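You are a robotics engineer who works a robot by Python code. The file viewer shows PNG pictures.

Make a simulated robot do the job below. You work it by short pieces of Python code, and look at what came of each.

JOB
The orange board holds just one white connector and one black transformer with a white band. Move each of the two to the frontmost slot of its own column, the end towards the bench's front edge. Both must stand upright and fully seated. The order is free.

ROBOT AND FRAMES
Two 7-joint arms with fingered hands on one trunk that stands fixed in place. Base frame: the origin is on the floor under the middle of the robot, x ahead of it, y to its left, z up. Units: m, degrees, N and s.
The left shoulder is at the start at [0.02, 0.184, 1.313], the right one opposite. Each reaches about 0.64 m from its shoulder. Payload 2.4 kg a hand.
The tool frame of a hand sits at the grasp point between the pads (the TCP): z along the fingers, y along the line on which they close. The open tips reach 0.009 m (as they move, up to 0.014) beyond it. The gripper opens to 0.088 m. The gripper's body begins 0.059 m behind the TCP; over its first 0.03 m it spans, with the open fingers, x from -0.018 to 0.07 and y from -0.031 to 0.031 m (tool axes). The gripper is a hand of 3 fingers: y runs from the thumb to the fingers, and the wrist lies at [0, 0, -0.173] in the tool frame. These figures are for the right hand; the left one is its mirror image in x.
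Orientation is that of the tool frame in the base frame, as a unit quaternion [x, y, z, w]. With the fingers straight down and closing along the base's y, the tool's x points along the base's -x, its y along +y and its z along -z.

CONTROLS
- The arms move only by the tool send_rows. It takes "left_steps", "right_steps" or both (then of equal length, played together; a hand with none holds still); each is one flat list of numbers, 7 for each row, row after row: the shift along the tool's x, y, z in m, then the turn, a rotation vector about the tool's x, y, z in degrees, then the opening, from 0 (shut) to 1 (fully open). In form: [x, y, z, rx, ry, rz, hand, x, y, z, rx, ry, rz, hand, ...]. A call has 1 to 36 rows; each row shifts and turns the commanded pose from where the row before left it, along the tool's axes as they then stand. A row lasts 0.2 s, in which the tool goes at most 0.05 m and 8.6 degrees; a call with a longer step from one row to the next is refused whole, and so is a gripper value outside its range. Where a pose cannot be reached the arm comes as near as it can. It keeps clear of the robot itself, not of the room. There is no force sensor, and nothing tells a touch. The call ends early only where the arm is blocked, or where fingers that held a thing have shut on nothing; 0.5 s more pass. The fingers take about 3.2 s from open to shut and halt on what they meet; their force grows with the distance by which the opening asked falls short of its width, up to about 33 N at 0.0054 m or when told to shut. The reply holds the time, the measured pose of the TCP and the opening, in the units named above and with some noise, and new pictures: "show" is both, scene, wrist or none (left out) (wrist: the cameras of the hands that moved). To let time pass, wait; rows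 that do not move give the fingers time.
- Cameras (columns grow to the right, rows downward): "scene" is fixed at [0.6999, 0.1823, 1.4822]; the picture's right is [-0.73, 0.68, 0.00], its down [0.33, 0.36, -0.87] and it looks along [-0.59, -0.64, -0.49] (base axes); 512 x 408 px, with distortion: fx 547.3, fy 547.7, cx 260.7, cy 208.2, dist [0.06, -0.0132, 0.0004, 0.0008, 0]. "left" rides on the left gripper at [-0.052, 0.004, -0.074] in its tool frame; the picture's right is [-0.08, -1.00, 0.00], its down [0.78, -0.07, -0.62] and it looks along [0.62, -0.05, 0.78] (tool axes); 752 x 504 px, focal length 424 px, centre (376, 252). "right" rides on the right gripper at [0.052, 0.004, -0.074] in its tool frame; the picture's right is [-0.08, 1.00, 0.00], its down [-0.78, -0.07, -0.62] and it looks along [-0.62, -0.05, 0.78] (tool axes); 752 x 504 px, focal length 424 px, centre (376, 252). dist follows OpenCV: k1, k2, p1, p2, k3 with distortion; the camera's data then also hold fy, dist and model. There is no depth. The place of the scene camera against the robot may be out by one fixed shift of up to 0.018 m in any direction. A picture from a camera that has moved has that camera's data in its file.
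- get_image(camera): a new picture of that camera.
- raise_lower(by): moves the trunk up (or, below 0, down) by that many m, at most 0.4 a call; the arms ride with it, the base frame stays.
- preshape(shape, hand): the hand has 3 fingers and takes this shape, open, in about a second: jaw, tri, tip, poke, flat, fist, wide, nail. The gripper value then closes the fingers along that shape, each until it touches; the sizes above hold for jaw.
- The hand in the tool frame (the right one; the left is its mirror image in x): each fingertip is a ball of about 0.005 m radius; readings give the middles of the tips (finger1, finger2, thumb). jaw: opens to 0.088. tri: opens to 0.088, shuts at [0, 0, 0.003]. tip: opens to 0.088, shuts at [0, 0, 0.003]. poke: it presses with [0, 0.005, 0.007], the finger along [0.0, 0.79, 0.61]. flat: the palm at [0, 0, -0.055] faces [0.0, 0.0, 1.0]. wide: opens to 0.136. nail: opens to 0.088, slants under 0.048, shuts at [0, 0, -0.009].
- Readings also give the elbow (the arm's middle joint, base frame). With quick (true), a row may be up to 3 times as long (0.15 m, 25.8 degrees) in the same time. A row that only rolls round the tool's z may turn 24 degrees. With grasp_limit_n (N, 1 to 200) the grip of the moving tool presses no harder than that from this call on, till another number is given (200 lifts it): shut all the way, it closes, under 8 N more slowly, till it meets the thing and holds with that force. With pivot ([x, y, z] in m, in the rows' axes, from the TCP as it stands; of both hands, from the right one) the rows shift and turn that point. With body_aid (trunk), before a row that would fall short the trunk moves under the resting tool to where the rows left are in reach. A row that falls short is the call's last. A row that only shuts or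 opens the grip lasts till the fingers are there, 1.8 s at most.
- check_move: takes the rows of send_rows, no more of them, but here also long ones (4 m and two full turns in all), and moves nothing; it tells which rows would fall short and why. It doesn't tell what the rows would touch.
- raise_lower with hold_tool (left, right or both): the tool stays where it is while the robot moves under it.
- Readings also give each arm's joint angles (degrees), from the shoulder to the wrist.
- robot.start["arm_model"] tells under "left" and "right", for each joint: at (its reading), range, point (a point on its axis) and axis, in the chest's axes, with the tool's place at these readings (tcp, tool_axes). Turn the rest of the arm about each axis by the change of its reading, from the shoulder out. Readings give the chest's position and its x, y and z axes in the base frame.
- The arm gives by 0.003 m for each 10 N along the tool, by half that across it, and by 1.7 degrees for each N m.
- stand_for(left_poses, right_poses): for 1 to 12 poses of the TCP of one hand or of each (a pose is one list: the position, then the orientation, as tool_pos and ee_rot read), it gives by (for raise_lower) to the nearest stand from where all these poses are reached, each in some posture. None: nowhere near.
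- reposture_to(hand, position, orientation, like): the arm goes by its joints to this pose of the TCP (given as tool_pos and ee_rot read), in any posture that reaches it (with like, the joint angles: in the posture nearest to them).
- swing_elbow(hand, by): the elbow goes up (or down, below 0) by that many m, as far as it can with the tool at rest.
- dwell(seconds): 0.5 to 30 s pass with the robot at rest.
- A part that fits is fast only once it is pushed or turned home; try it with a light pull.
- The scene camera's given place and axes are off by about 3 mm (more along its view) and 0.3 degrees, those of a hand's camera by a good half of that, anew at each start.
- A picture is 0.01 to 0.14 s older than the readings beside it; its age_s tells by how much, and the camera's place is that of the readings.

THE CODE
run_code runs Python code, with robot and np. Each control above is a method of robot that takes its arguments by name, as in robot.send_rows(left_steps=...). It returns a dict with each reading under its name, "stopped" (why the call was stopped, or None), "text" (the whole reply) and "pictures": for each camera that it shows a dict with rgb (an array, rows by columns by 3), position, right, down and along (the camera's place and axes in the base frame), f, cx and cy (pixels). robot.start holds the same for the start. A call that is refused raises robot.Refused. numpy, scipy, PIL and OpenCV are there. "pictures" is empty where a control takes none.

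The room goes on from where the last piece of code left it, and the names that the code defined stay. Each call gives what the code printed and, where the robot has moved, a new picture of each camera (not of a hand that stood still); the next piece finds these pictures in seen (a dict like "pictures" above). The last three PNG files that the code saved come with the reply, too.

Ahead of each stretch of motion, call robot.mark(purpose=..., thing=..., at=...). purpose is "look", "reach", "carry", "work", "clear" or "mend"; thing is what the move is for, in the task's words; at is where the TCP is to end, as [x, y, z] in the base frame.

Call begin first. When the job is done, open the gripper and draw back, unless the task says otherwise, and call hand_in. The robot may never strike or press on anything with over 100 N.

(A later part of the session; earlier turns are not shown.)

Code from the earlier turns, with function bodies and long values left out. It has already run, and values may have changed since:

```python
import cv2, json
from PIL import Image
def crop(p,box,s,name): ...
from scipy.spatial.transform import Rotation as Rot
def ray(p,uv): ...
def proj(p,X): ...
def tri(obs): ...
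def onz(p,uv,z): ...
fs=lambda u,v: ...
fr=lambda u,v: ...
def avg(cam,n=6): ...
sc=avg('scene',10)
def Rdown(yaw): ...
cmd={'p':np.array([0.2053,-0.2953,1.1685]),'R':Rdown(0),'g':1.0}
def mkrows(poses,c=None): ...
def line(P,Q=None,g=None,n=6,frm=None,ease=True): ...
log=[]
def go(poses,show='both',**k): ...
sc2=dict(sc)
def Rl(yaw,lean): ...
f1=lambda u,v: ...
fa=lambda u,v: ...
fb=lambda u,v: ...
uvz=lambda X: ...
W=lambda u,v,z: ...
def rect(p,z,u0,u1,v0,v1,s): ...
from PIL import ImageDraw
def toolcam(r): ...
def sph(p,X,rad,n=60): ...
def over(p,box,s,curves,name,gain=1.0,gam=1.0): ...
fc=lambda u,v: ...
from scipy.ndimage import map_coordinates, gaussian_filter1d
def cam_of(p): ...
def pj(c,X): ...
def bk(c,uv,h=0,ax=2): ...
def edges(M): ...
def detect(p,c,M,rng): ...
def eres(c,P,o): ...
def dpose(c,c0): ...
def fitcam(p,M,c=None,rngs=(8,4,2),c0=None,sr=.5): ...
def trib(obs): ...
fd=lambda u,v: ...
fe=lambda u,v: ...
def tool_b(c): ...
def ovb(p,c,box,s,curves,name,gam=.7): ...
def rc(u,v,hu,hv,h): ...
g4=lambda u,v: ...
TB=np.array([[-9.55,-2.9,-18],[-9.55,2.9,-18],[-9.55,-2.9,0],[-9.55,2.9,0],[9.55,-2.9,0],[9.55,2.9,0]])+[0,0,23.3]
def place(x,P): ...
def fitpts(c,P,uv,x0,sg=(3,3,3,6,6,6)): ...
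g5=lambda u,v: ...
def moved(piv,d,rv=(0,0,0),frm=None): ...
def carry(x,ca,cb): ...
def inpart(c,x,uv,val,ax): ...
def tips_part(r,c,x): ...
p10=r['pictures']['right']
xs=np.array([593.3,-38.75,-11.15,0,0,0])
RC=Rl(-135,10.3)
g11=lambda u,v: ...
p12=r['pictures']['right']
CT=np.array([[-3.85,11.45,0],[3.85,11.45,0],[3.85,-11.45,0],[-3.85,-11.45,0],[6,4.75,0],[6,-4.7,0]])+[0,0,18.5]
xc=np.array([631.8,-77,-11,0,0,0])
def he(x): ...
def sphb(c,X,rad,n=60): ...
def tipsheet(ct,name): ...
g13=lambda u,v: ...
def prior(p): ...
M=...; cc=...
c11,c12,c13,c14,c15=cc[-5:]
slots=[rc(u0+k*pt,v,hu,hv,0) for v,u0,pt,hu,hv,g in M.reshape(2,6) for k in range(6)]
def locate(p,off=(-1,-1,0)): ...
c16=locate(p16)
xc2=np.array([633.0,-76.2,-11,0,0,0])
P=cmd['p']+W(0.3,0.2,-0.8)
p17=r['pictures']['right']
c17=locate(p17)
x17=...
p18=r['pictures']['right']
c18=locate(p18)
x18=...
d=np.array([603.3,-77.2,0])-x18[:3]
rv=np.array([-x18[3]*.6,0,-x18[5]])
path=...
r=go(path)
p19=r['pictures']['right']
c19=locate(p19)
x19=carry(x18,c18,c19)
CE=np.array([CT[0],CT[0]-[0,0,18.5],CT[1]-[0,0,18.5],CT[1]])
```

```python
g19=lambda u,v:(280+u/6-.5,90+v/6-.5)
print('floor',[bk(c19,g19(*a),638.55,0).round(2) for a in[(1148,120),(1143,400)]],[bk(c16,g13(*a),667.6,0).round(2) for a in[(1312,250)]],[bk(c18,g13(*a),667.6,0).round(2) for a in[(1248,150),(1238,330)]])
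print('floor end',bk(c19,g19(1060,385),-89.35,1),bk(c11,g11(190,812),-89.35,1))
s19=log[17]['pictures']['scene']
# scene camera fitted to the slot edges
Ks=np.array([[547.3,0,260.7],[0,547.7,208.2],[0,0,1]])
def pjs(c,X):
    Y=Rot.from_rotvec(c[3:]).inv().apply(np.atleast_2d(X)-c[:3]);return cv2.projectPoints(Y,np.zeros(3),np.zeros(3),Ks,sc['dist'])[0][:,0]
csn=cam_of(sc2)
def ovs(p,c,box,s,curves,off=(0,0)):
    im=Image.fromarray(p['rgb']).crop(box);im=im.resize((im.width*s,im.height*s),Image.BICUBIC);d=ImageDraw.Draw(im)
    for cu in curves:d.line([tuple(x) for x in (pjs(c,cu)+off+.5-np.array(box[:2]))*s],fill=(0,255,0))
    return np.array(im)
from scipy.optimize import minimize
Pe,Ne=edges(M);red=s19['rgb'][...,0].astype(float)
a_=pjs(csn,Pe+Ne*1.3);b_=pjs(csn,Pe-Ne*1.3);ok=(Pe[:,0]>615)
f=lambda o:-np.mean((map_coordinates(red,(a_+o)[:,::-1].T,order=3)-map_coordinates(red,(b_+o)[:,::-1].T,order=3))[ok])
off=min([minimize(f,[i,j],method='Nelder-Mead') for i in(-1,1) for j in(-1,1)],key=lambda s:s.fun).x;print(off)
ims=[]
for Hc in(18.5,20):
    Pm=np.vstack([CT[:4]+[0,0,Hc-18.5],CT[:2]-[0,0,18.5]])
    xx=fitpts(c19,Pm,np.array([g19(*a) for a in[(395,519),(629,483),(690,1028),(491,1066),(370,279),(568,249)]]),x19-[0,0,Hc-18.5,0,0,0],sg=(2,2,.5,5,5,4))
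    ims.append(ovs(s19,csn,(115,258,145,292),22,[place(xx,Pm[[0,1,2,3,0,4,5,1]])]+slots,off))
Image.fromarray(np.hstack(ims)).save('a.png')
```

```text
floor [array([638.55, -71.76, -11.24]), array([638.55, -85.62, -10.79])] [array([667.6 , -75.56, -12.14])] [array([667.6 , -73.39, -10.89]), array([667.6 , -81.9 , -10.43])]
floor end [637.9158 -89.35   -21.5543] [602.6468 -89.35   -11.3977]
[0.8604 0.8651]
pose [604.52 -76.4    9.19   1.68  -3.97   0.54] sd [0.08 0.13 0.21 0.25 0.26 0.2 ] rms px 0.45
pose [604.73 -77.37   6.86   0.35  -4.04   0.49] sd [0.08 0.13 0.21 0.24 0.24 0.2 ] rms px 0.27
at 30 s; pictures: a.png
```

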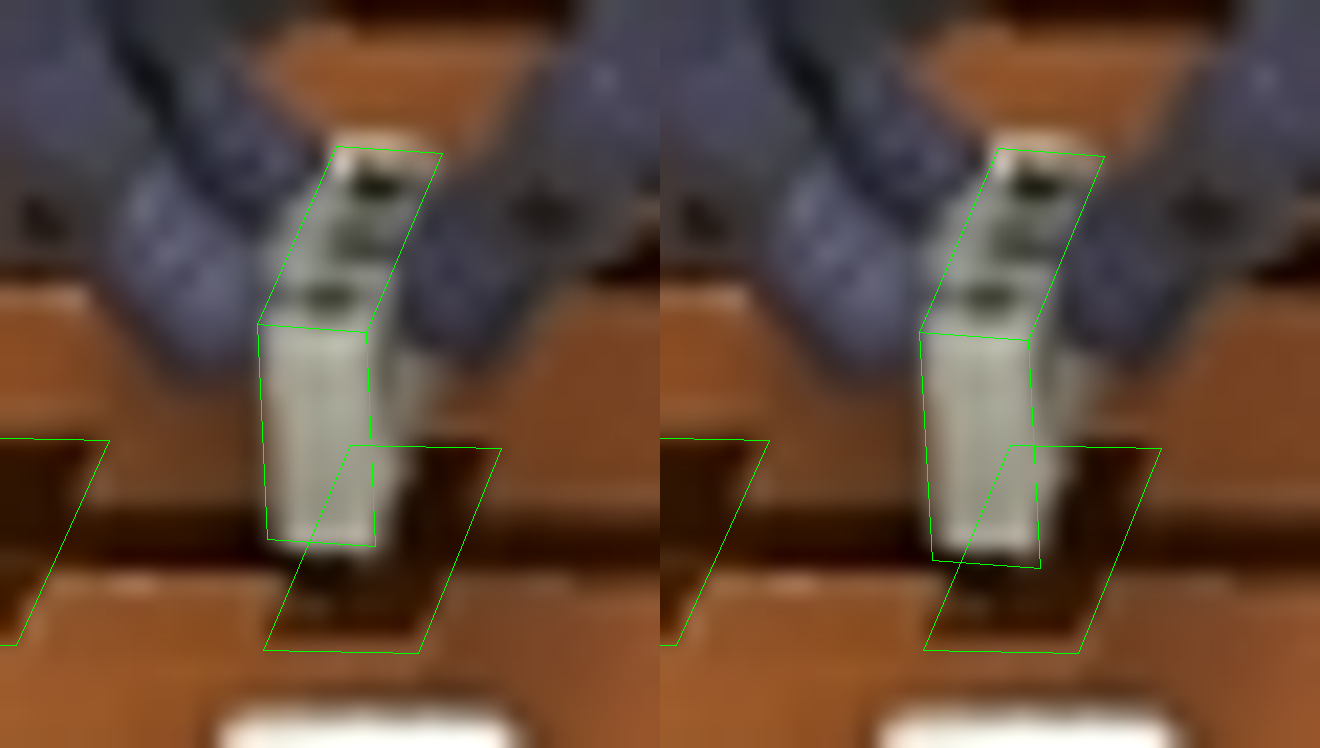

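```python
x19=xx;CM=Pm
d=np.array([603.5,-77.3,1.8])-x19[:3]
path=[moved(x19[:3],d*[e,e,f],np.array([-.3,3.8,-.4])*e) for e,f in[(.45,.3),(.9,.7),(1,1)]]
r=go(path);p20=r['pictures']['right'];c20=locate(p20)
x20=carry(x19,c19,c20);print(x20)
ovb(p20,c20,(280,90,500,290),6,[place(x20,CM[[0,1,2,3,0,4,5,1]]),slots[6]],'a.png')
```

```text
18 stopped None t 31.2 pos [ 0.3733 -0.4814  0.9581] err mm [ 0.6733 -0.9478  2.1382] rot err [-0.0846  0.0616 -0.0797] w 0.005 [[0.0084, 0.0086, 0.0029], [-0.0078, 0.0076, 0.0034], [0.0002, -0.0079, 0.0029]] [117.7, 32.2, -27.8, 47.9, 13.1, -59.7, 0.9] [0.2056, -0.3255, 1.1946] [-0.0004, 0.0005, 1.1238]
n 111 med 0.2 dpose [-1.06 -0.34  2.08  0.27 -0.05  0.  ] TCP [603.87 -78.23  20.7 ] cmd [603.2 -76.2 956. ]
[603.2392 -77.311    0.94     0.2799  -0.4346   0.0301]
at 31 s; pictures: scene, right, a.png
```

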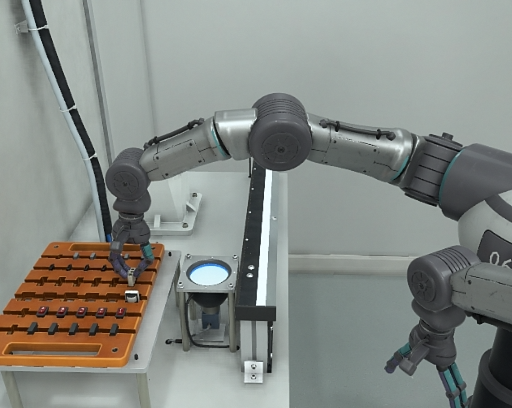

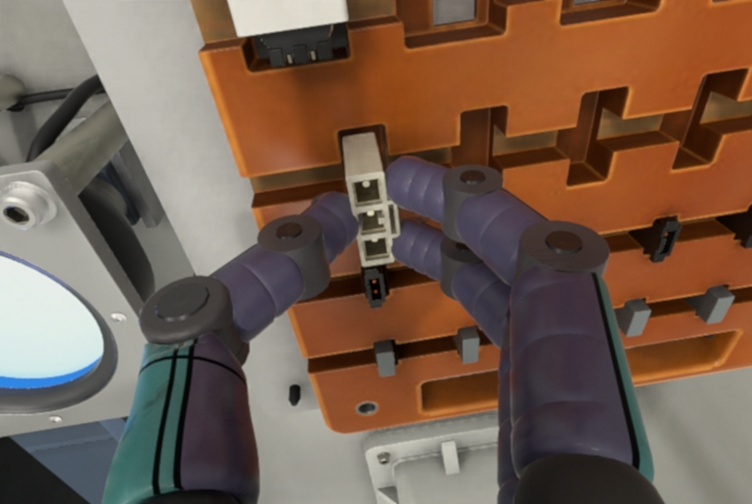

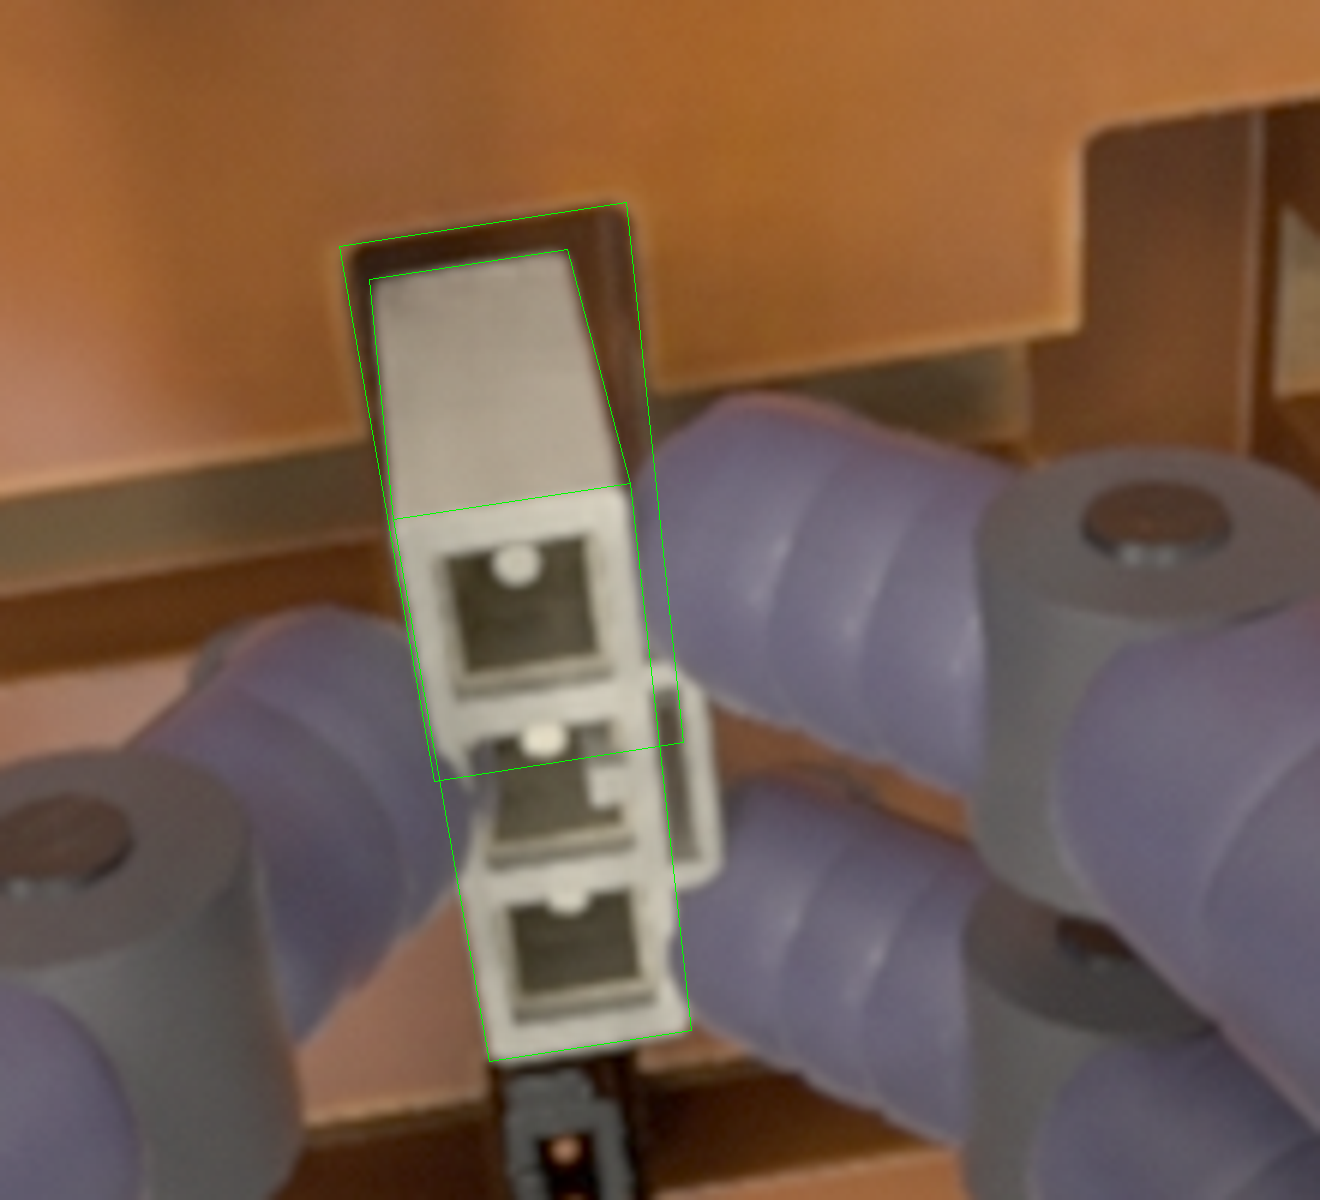

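```python
path=[moved(x20[:3],(0.1,0.1,-h)) for h in(2,4.2,6.5)]
r=go(path);p21=r['pictures']['right'];c21=locate(p21)
x21=carry(x19,c19,c21);print(x21)
ovb(p21,c21,(280,90,500,290),6,[place(x21,CM[[0,1,2,3,0,4,5,1]]),slots[6]],'a.png')
```

```text
19 stopped None t 32.1 pos [ 0.3744 -0.4816  0.9488] err mm [ 1.6319 -1.1478 -0.6618] rot err [-0.0846  0.0616 -0.0797] w 0.0055 [[0.008, 0.0086, 0.0039], [-0.0082, 0.0079, 0.0046], [-0.0001, -0.0072, 0.0021]] [116.7, 32.4, -27.3, 48.0, 13.4, -58.7, 0.9] [0.2014, -0.3243, 1.1919] [-0.0004, 0.0006, 1.1238]
n 102 med 0.2 dpose [-0.22 -0.86  0.52  0.03 -0.02 -0.16] TCP [604.08 -78.12  14.03] cmd [603.3 -76.1 949.5]
[603.4239 -77.2811  -5.7305   0.0533  -0.3582  -0.012 ]
at 32 s; pictures: scene, right, a.png
```

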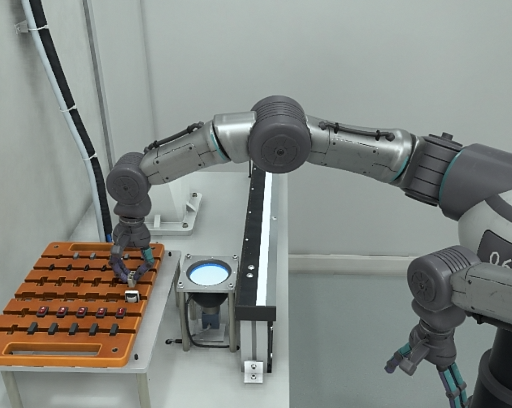

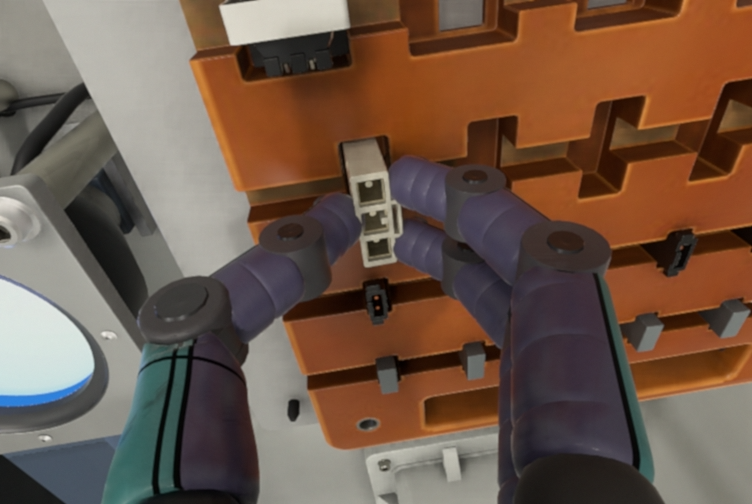

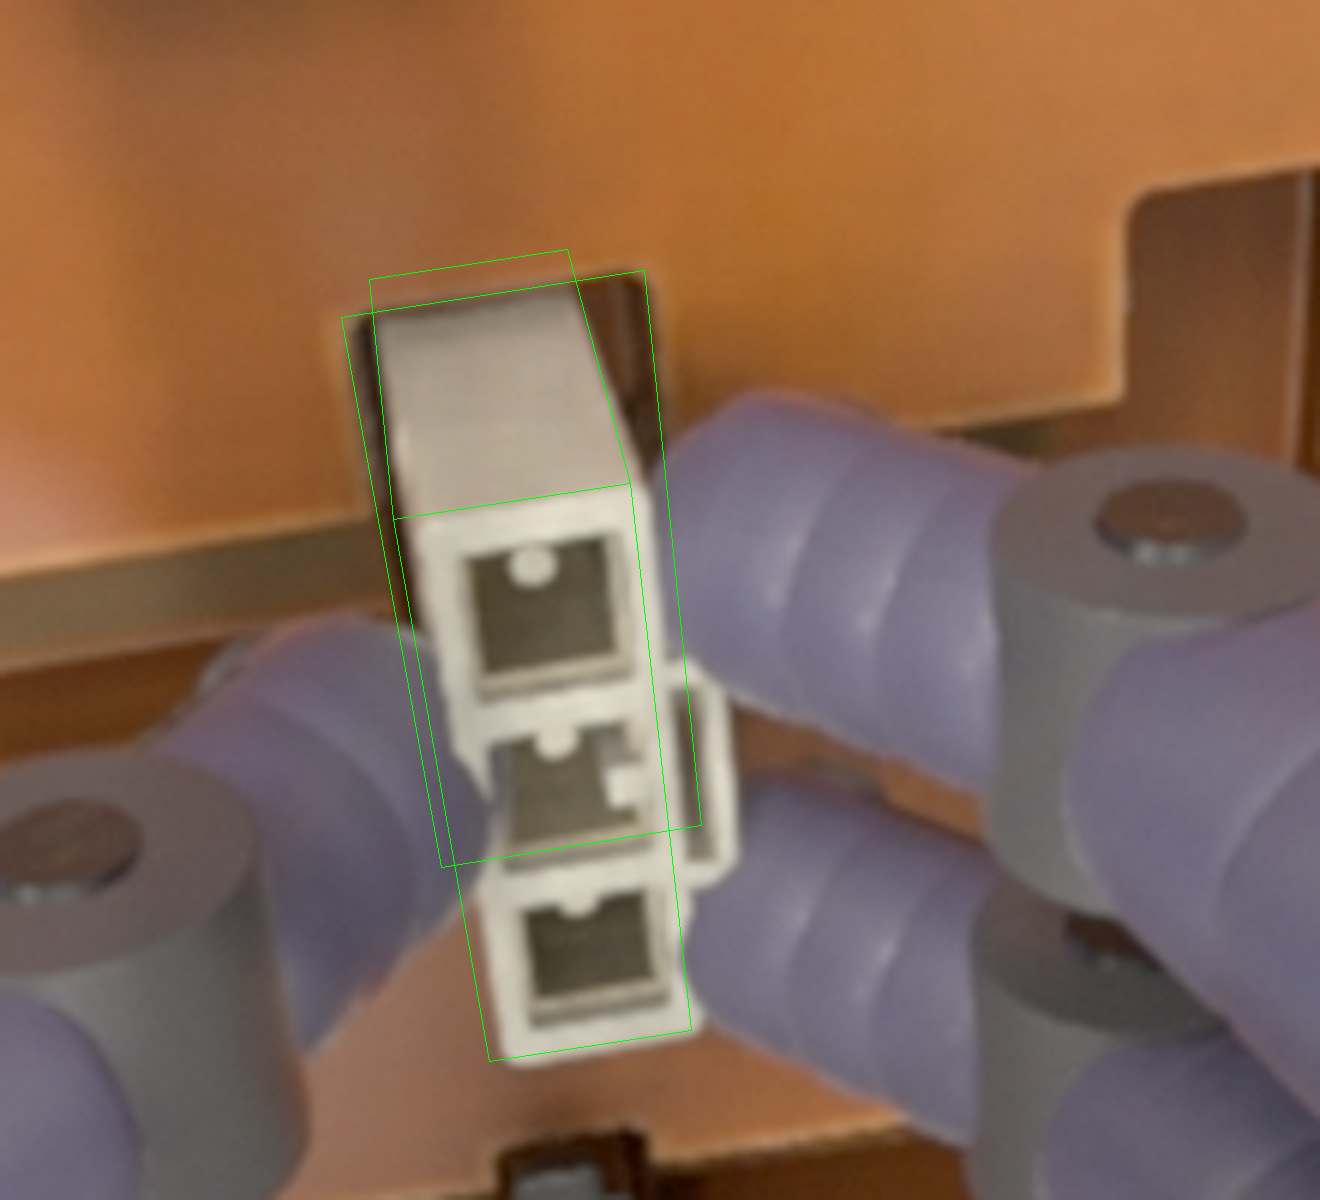

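```python
path=[moved(x21[:3],(-0.7*a,0.3*a,-h)) for a,h in[(.6,1.8),(1,3.8),(1,5.5),(1,6.8)]]
r=go(path);p22=r['pictures']['right'];c22=locate(p22)
x22=carry(x19,c19,c22);print(x22)
xg=np.array([603.2,-77.1,-12.5,0,0,0])
ovb(p22,c22,(280,110,500,300),6,[place(xg,CM[[0,1,2,3,0,4,5,1]]),slots[6]],'a.png')
crop(r['pictures']['scene'],(95,240,165,305),14,'b.png')
```

```text
20 stopped None t 33.4 pos [ 0.3735 -0.4793  0.9433] err mm [1.0147 0.4451 0.6382] rot err [-0.0457 -0.039   0.0323] w 0.0054 [[0.0083, 0.0084, 0.0044], [-0.0082, 0.0088, 0.0041], [-0.0001, -0.0077, 0.0023]] [116.1, 32.3, -26.9, 48.5, 13.5, -57.8, 0.8] [0.2057, -0.3232, 1.1874] [-0.0006, 0.0008, 1.1239]
n 90 med 0.2 dpose [-0.61 -0.95 -0.01  0.12  0.03 -0.  ] TCP [603.11 -77.     8.46] cmd [602.6 -75.8 942.7]
[602.4846 -76.134  -11.3051   0.1157  -0.4398   0.0102]
at 33 s; pictures: scene, right, a.png, b.png
```

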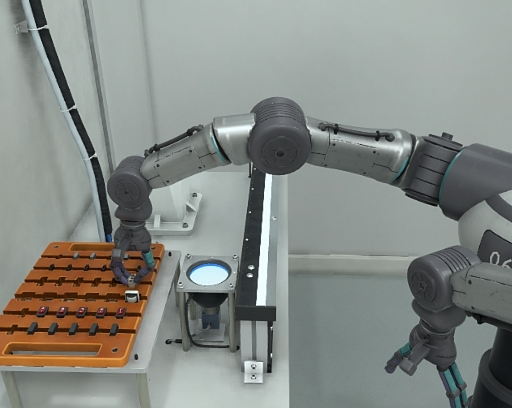

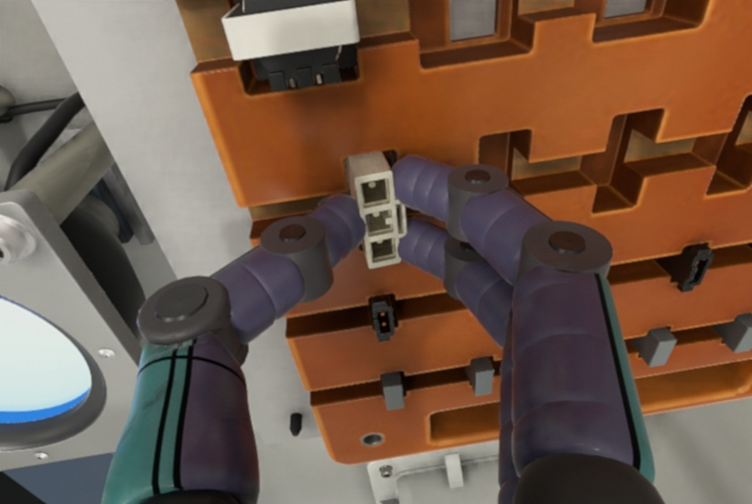

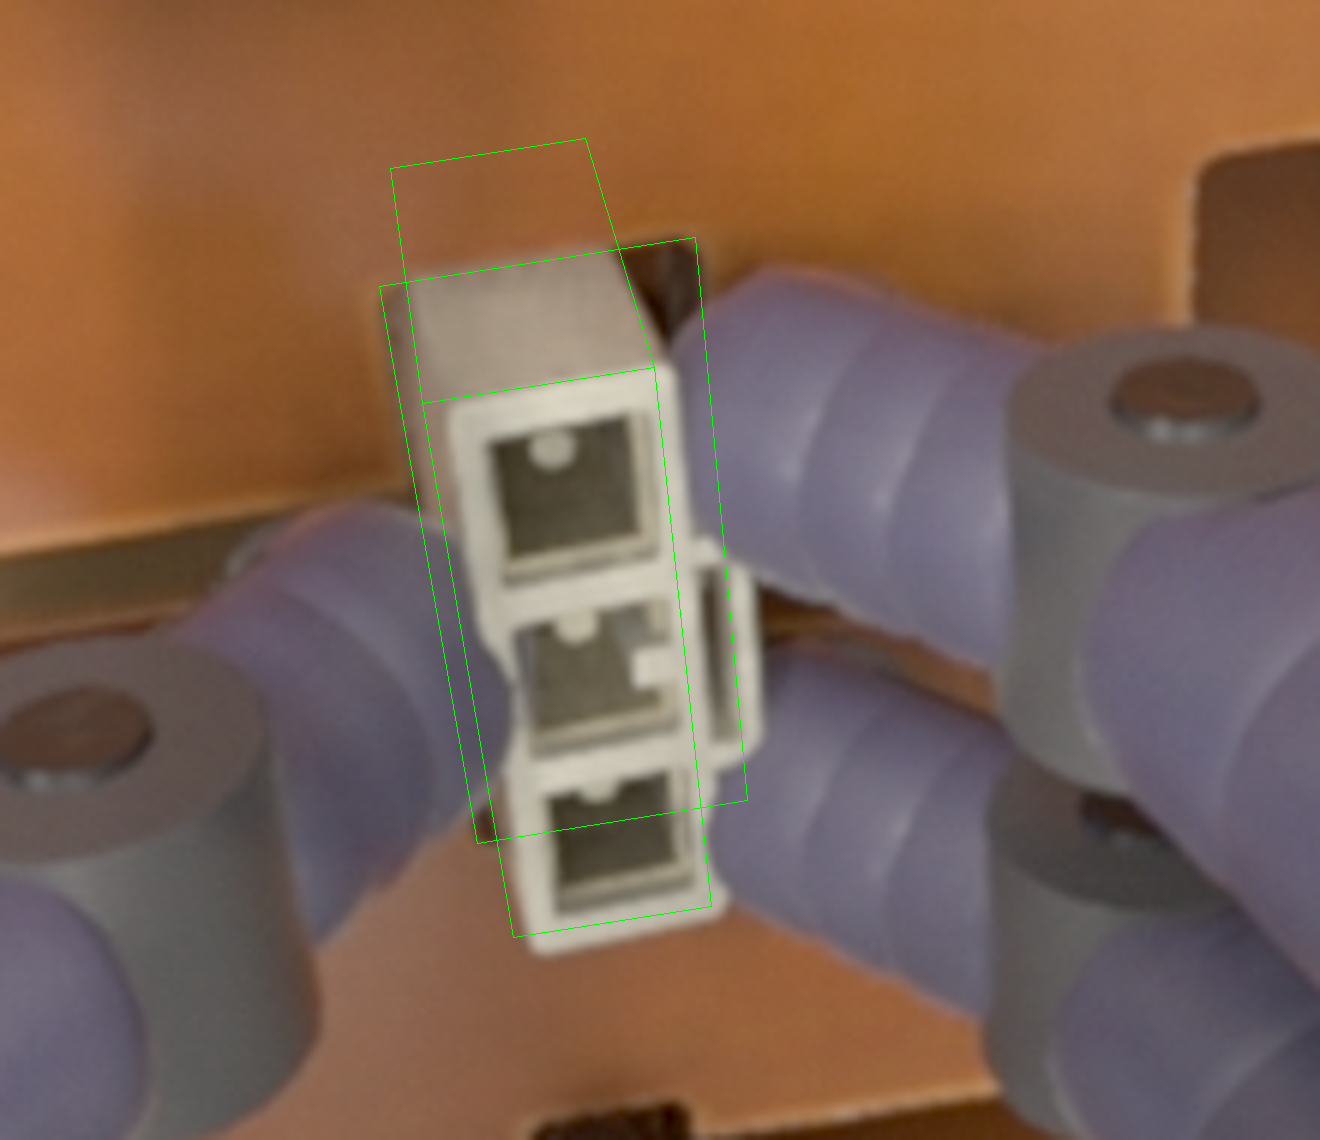

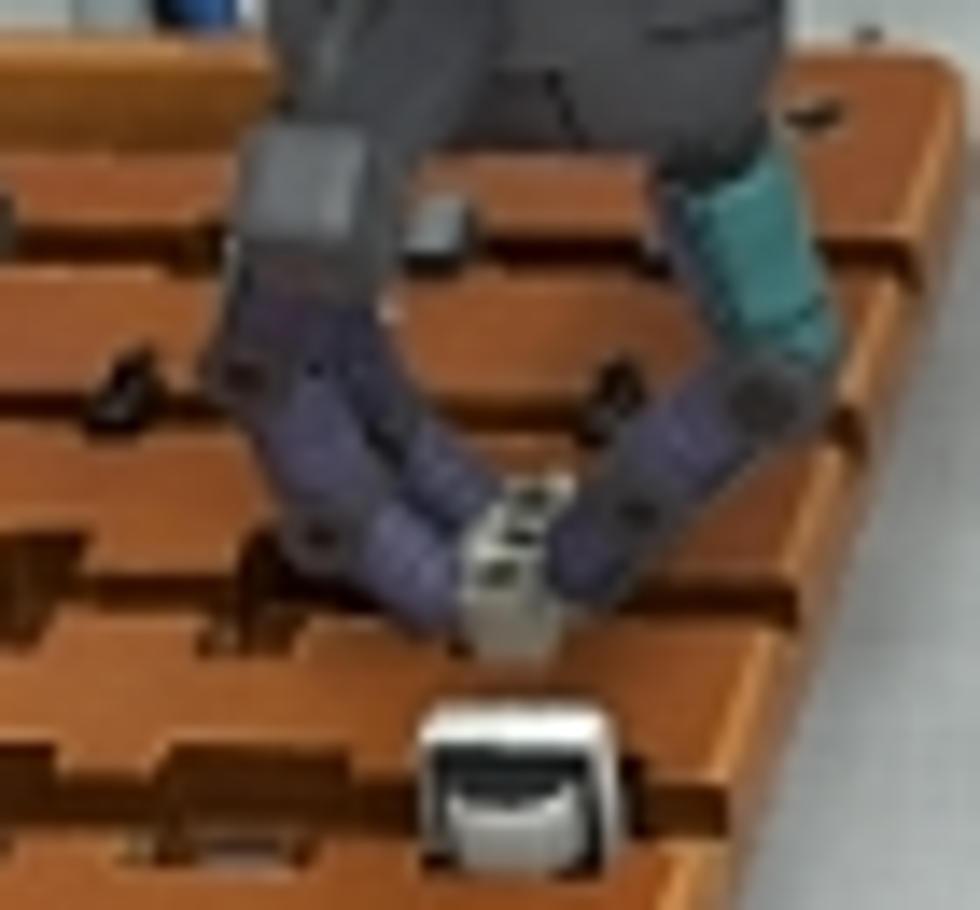

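```python
robot.mark(purpose='clear',thing='white connector',at=list(cmd['p']+W(0,0,19)))
P,Q=cmd['p'],cmd['R']
path=[(P,Q,.16)]+[(P+W(0.5,0,h),Q,.18) for h in(2.5,7,13,19)]
r=go(path);p23=r['pictures']['right'];c23=locate(p23)
ovb(p23,c23,(310,90,450,250),7,[place(xg,CM[[0,1,2,3,0,4,5,1]]),slots[6]],'a.png')
crop(r['pictures']['scene'],(95,240,165,305),14,'b.png')
ovb(p23,c23,(330,105,420,235),9,[],'c.png',gam=1)
```

```text
21 stopped None t 35.6 pos [ 0.3755 -0.482   0.9623] err mm [ 2.6612 -1.9014  0.6382] rot err [-0.0879  0.0673  0.0266] w 0.016 [[0.0085, 0.013, 0.0043], [-0.0083, 0.013, 0.0029], [0.0003, -0.0142, 0.0023]] [118.0, 32.0, -27.9, 46.7, 12.8, -61.1, 1.4] [0.2032, -0.3227, 1.1939] [-0.0004, 0.0005, 1.1238]
n 122 med 0.18 dpose [-1.59 -0.28  0.23  0.33 -0.18 -0.09] TCP [605.19 -76.65  26.93] cmd [603.1 -75.8 961.7]
at 36 s; pictures: scene, right, a.png, b.png, c.png
```

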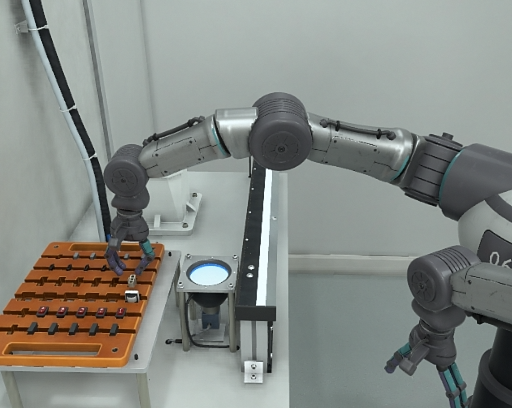

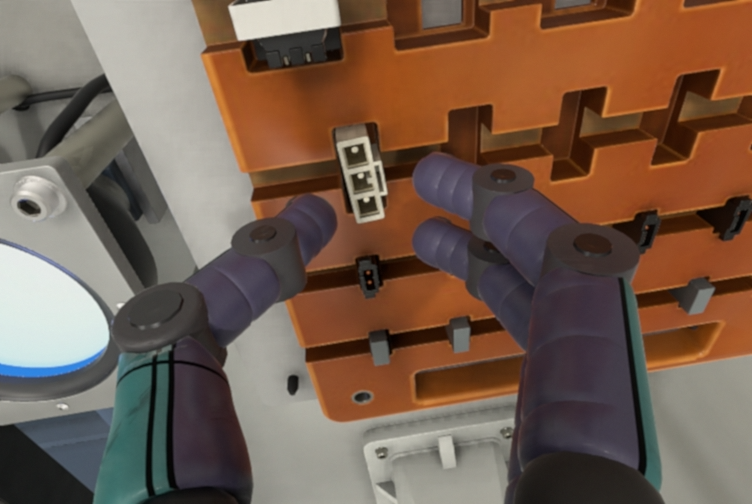

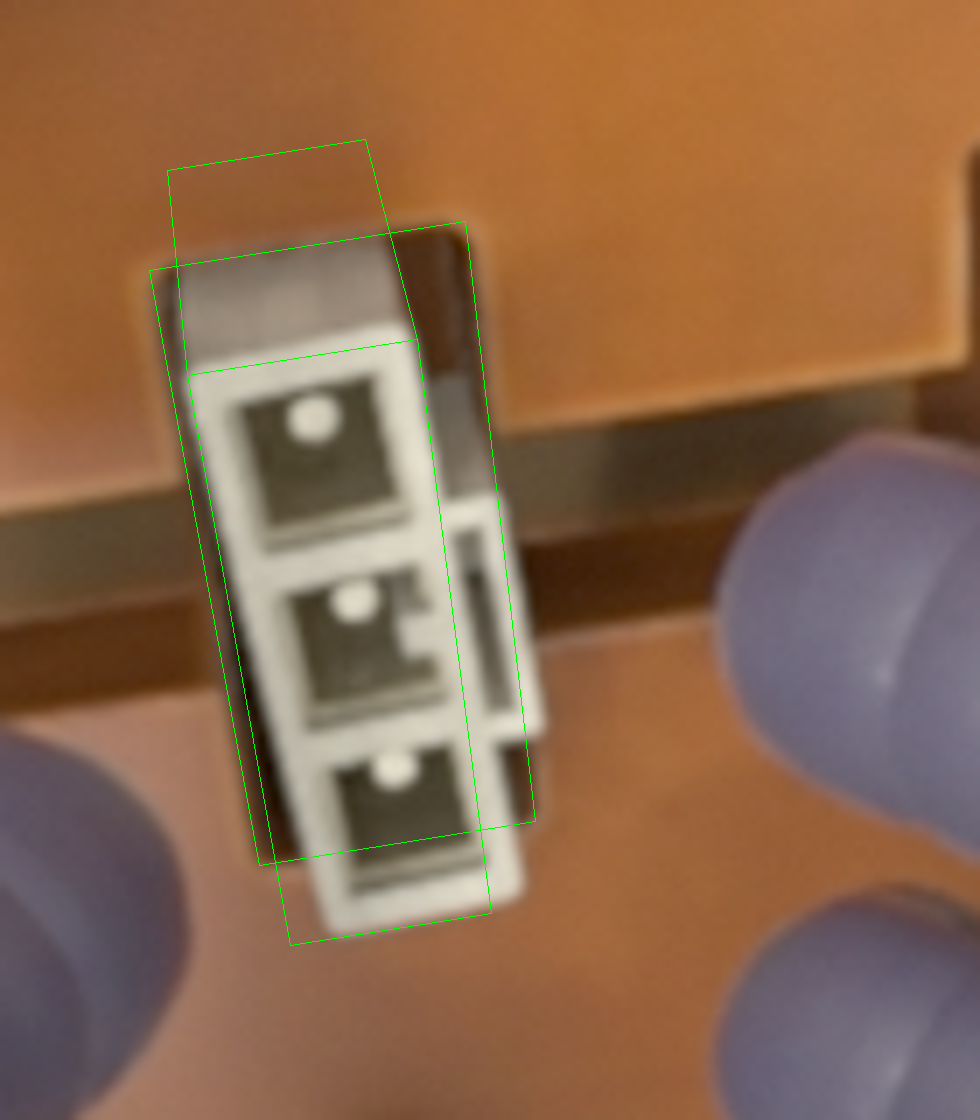

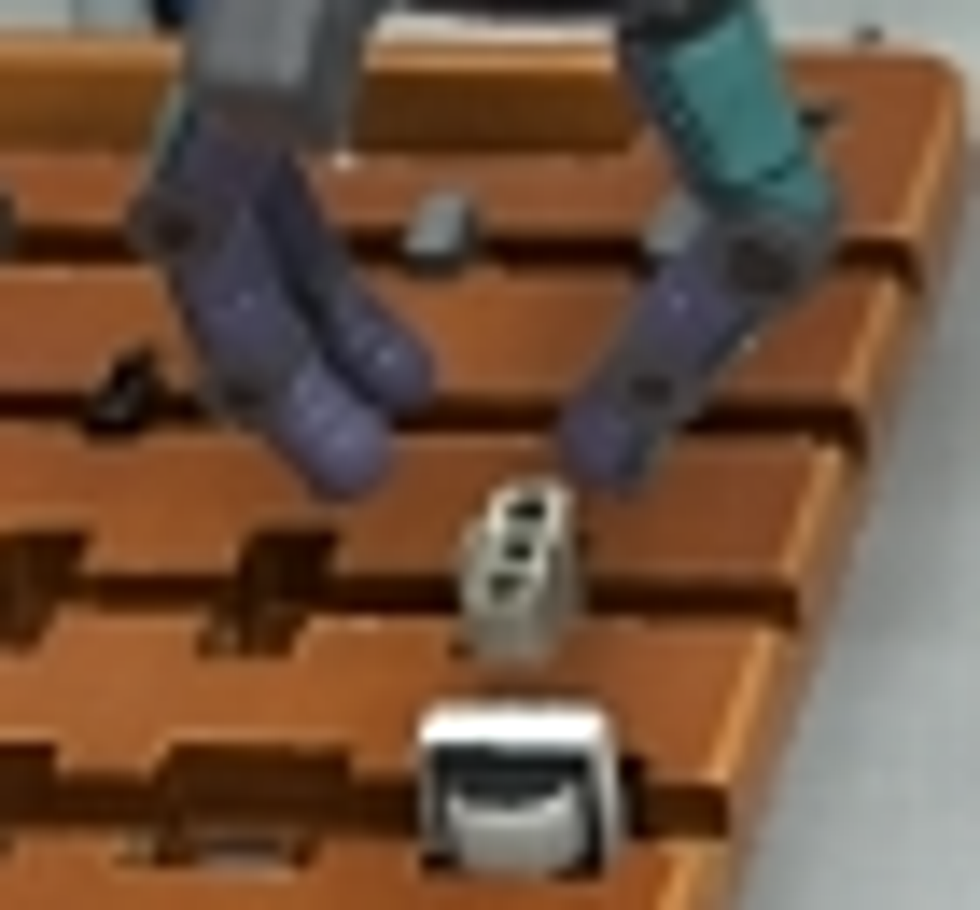

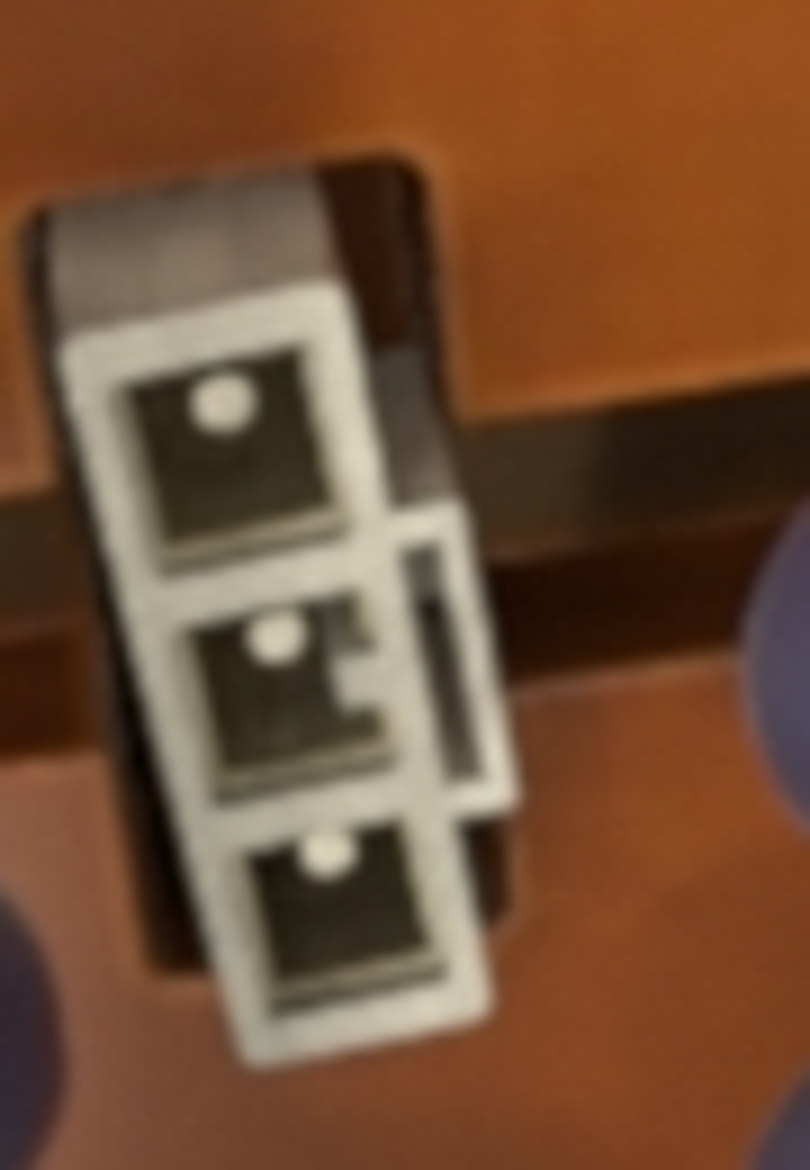

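```python
g23=lambda u,v:(330+u/9-.5,105+v/9-.5)
# pin tops in the part's frame, from the untouched connector
x11=fitpts(c11,CM[:4],np.array([g23(*a) for a in[(201,303),(499,256),(546,1011),(288,1058)]]),[631.6,-77,-12.5,0,0,0],sg=(2,2,.05,.05,.05,4))
pins=np.array([inpart(c11,x11,g23(*a),v,1) for a,v in[((337,375),6.9),((361,616),0),((380,838),-6.9)]]);print(pins)
PP=np.vstack([CM[:4],pins])
print('before');fitpts(c11,PP,np.array([g23(*a) for a in[(201,303),(499,256),(546,1011),(288,1058),(337,375),(361,616),(380,838)]]),[631.6,-77,-12.5,0,0,0],sg=(3,3,3,8,8,8))
print('now');x23=fitpts(c23,PP,np.array([g23(*a) for a in[(57,340),(347,277),(497,1013),(249,1072),(222,402),(274,634),(326,852)]]),xg,sg=(3,3,3,8,8,8))
s23=log[-1]['pictures']['scene']
Image.fromarray(np.vstack([ovs(sc,csn,(98,266,150,308),14,[place(x11,CM[[0,1,2,3,0]]),place(np.array([625,-38.3,-11.15,0,0,0]),TB[[2,3,5,4,2]])],off-[0,.5]),ovs(s23,csn,(98,266,150,308),14,[place(np.array([603.7,-76.7,-12.5,0,0,3.7]),CM[[0,1,2,3,0]]),place(np.array([593.4,-38.3,-11.15,0,0,0]),TB[[2,3,5,4,2]])],off-[0,.5])])).save('a.png')
g10=lambda u,v:(305+u/7-.5,45+v/7-.5)
print('trafo before');fitpts(cc[2],TB,np.array([g4(*a) for a in[(581,484),(686,477),(588,707),(702,700),(610,949),(714,943)]]),[625.5,-38.3,-11.15,0,0,0])
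print('trafo now');fitpts(cc[5],TB,np.array([g10(*a) for a in[(337,287),(504,259),(427,645),(614,613),(458,1054),(620,1027)]]),xs)
```

```text
pose [631.77 -77.17 -12.49  -0.01   0.    -0.39] sd [0.05 0.06 0.05 0.05 0.05 0.24] rms px 0.31
[[ 0.0071  6.9    15.3257]
 [-0.0394  0.     16.0418]
 [-0.1543 -6.9    16.573 ]]
before
pose [631.5  -77.06 -12.12  -0.26   0.69  -0.43] sd [0.3  0.61 0.71 0.82 0.88 0.24] rms px 0.15
now
pose [603.49 -77.18 -12.83  -0.97   1.24   4.12] sd [0.3  0.62 0.73 0.88 0.92 0.23] rms px 0.24
trafo before
pose [624.89 -38.42 -10.83  -0.53   0.72  -1.06] sd [0.23 0.1  0.24 0.26 0.27 0.25] rms px 0.29
trafo now
pose [593.09 -38.53 -10.04  -0.14  -1.15   0.03] sd [0.26 0.11 0.27 0.29 0.29 0.28] rms px 0.15
at 36 s; pictures: a.png
```

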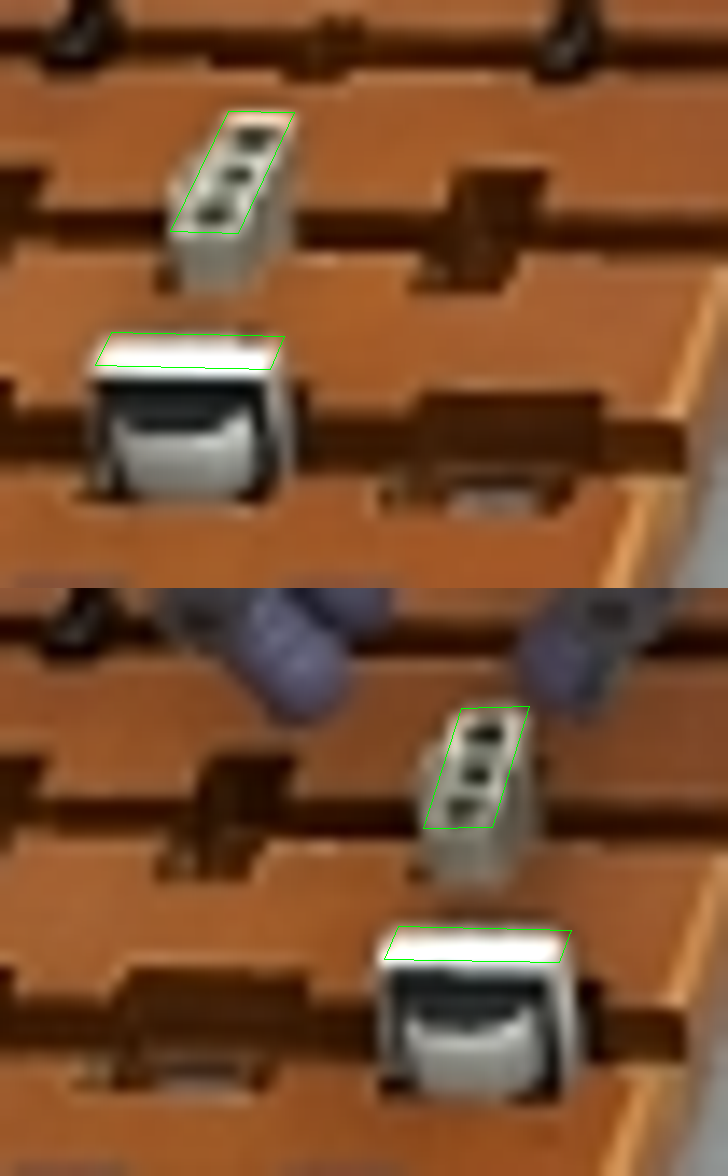

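```python
tgt=W(565,-55,1030)
robot.mark(purpose='clear',thing='white connector',at=list(tgt))
r=go(line(tgt,None,0.62,n=7));p24=r['pictures']['right'];c24=locate(p24)
xt=np.array([593.2,-38.4,-11.15,0,0,0]);xk=np.array([603.7,-76.7,-12.5,0,0,4])
u,v=pj(c24,np.array([600,-58,5.]))[0].astype(int)
ovb(p24,c24,(u-70,v-90,u+90,v+90),6,[place(xk,CM[[0,1,2,3,0]]),place(xt,TB[[2,3,5,4,2]])],'a.png')
ovb(p12,c12,(20,0,230,130),5,[place(xt,TB[[2,3,5,4,2]]),slots[0]],'b.png')
ovb(p10,cc[5],(305,45,445,220),5,[place(xt,TB[[2,0,1,3,2,4,5,3]]),slots[0]],'c.png')
```

```text
22 stopped None t 37.5 pos [ 0.3628 -0.4395  1.0313] err mm [ 2.1755 -1.0938  1.3   ] rot err [-0.0846  0.0616 -0.0797] w 0.0521 [[0.0086, 0.031, 0.0035], [-0.0075, 0.0311, 0.005], [-0.0005, -0.0324, 0.0032]] [136.0, 21.8, -33.5, 65.6, 10.5, -60.7, 4.2] [0.1876, -0.2841, 1.2643] [-0.0004, 0.0005, 1.1238]
n 188 med 0.2 dpose [-0.33 -0.33  1.17  0.04 -0.05 -0.07] TCP [567.04 -55.16  95.04] cmd [ 565.  -55. 1030.]
at 37 s; pictures: scene, right, a.png, b.png, c.png
```

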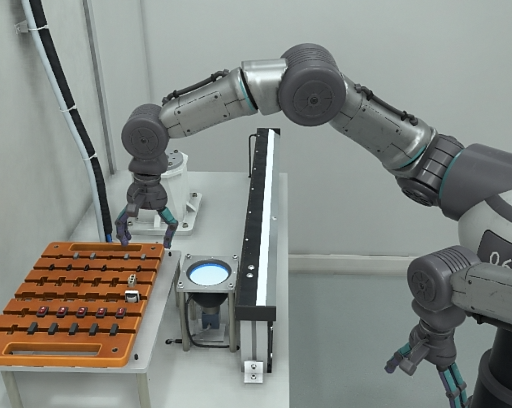

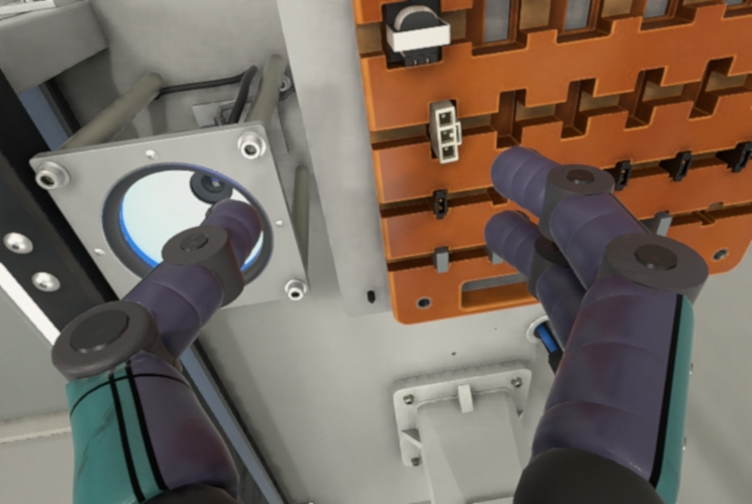

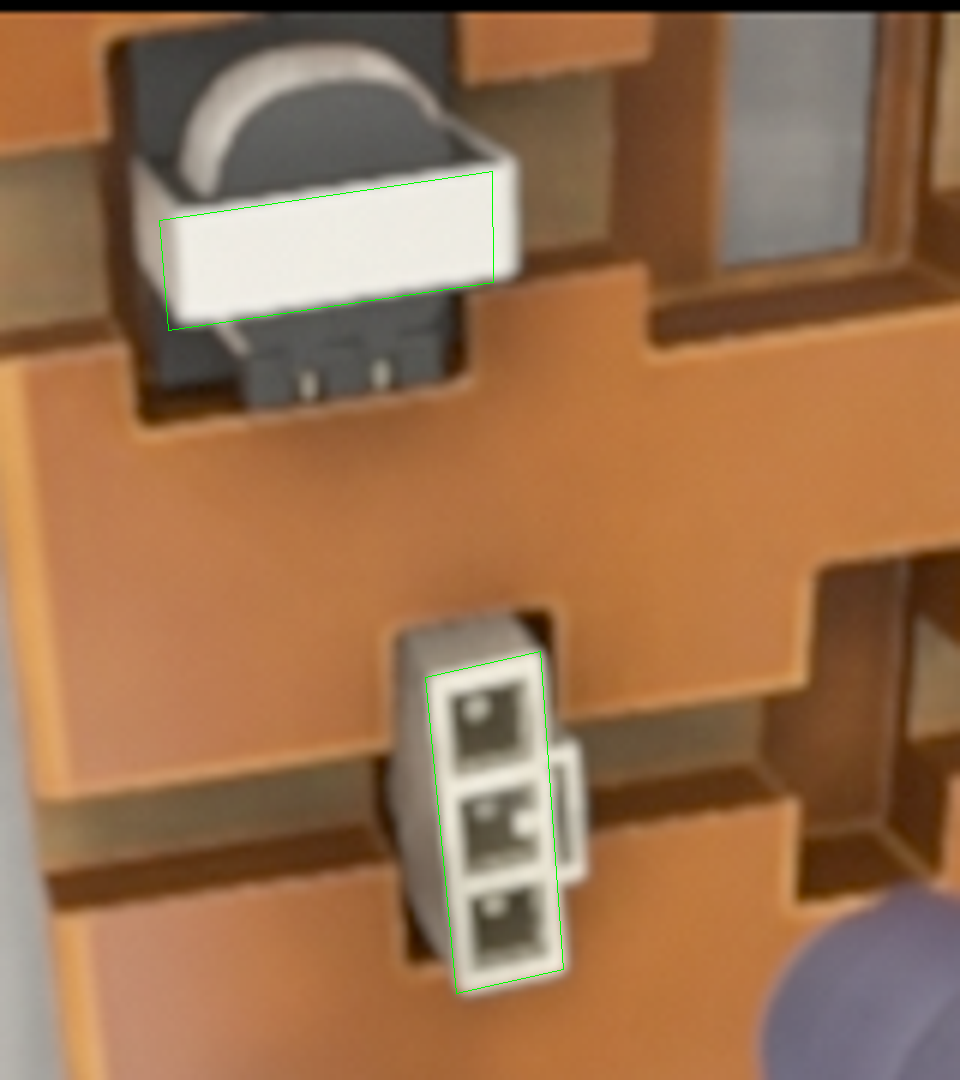

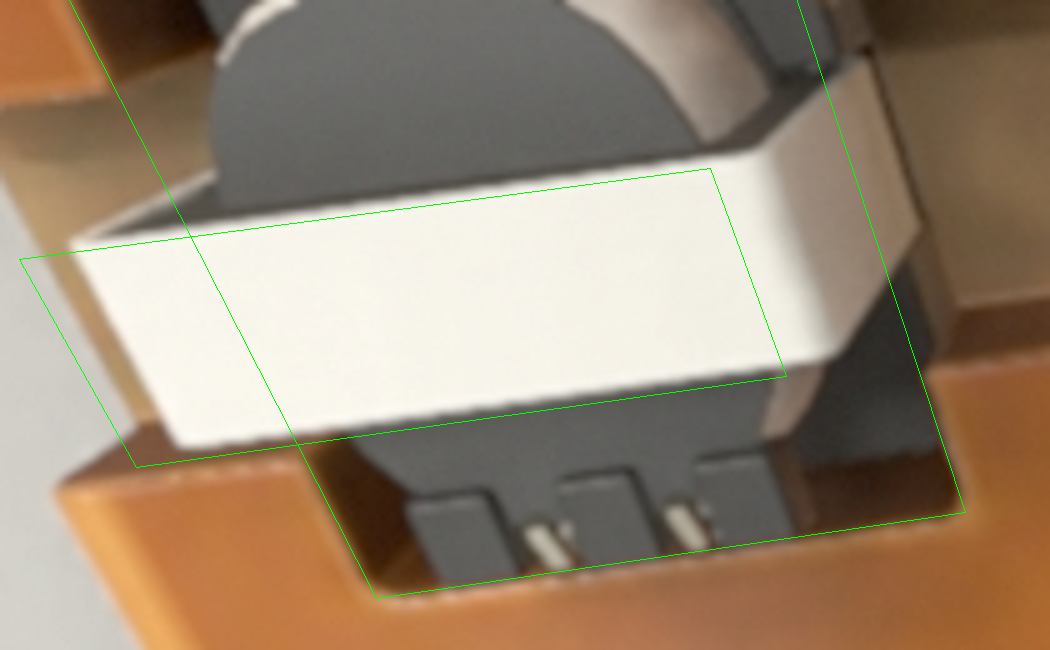

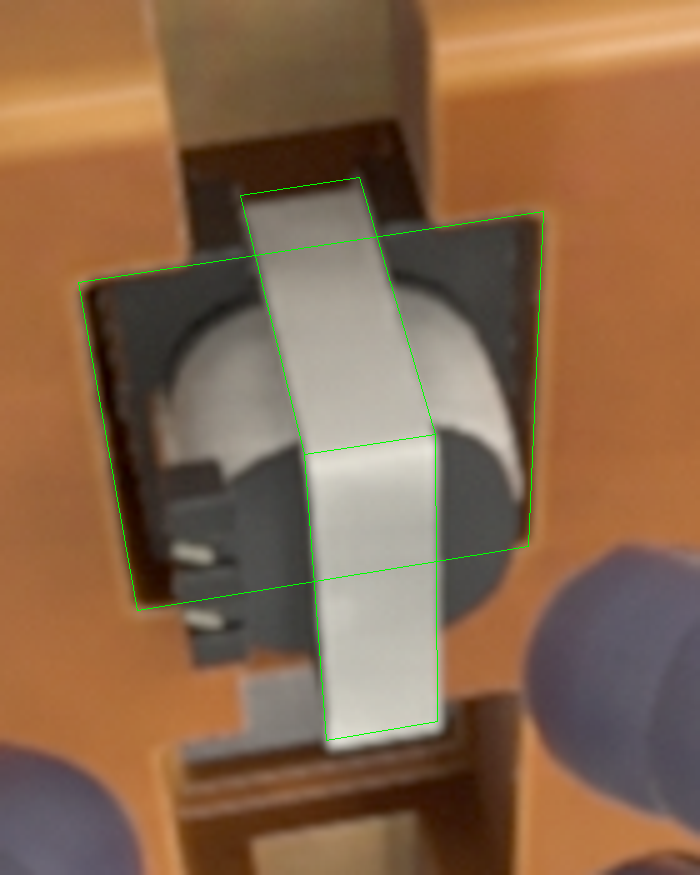

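```python
g12=lambda a,b:(20+a/5-.5,b/5-.5);g24=lambda a,b:(u-70+a/6-.5,v-90+b/6-.5)
print('trafo now')
for a,b,c in[((427,645),(178,450),(177,326)),((614,613),(65,243),(172,216)),((458,1054),(838,356),(519,275)),((620,1027),(762,150),(518,160))]:
    print(trib([(cc[5],g10(*a)),(c12,g12(*b)),(c24,g24(*c))]).round(2))
print('band foot',trib([(cc[5],g10(504,259)),(c24,g24(134,155))]).round(2))
print('trafo before')
for a,b,c in[(fb(437,765),fc(573,349),g4(588,707)),(fb(512,820),fc(667,344),g4(702,700)),(fb(197,932),fc(592,591),g4(610,949)),(fb(274,982),fc(677,586),g4(714,943))]:
    print(trib([(cc[0],a),(cc[1],b),(cc[2],c)]).round(2))
print('connector now')
for a,b in[((57,340),(426,676)),((347,277),(541,649)),((497,1013),(565,972)),((249,1072),(455,997))]:
    print(trib([(c23,g23(*a)),(c24,g24(*b))]).round(2))
Image.fromarray(np.vstack([cv2.resize(p['rgb'][230:375,0:190],None,fx=5,fy=5,interpolation=cv2.INTER_CUBIC) for p in(sc,seen['scene'])])).save('a.png')
```

```text
trafo now
[584.47 -41.21  11.42]
[584.55 -35.35  11.41]
[604.34 -41.17  11.66]
[604.26 -35.2   11.79]
band foot [584.77 -35.3   -6.82]
trafo before
[615.93 -40.96  11.91]
[616.06 -35.25  11.93]
[634.87 -41.33  12.4 ]
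[635.07 -35.36  12.28]
connector now
[599.26 -65.7    6.85]
[606.91 -65.12   6.94]
[608.52 -88.22   7.08]
[600.95 -89.62   5.78]
at 37 s; pictures: a.png
```

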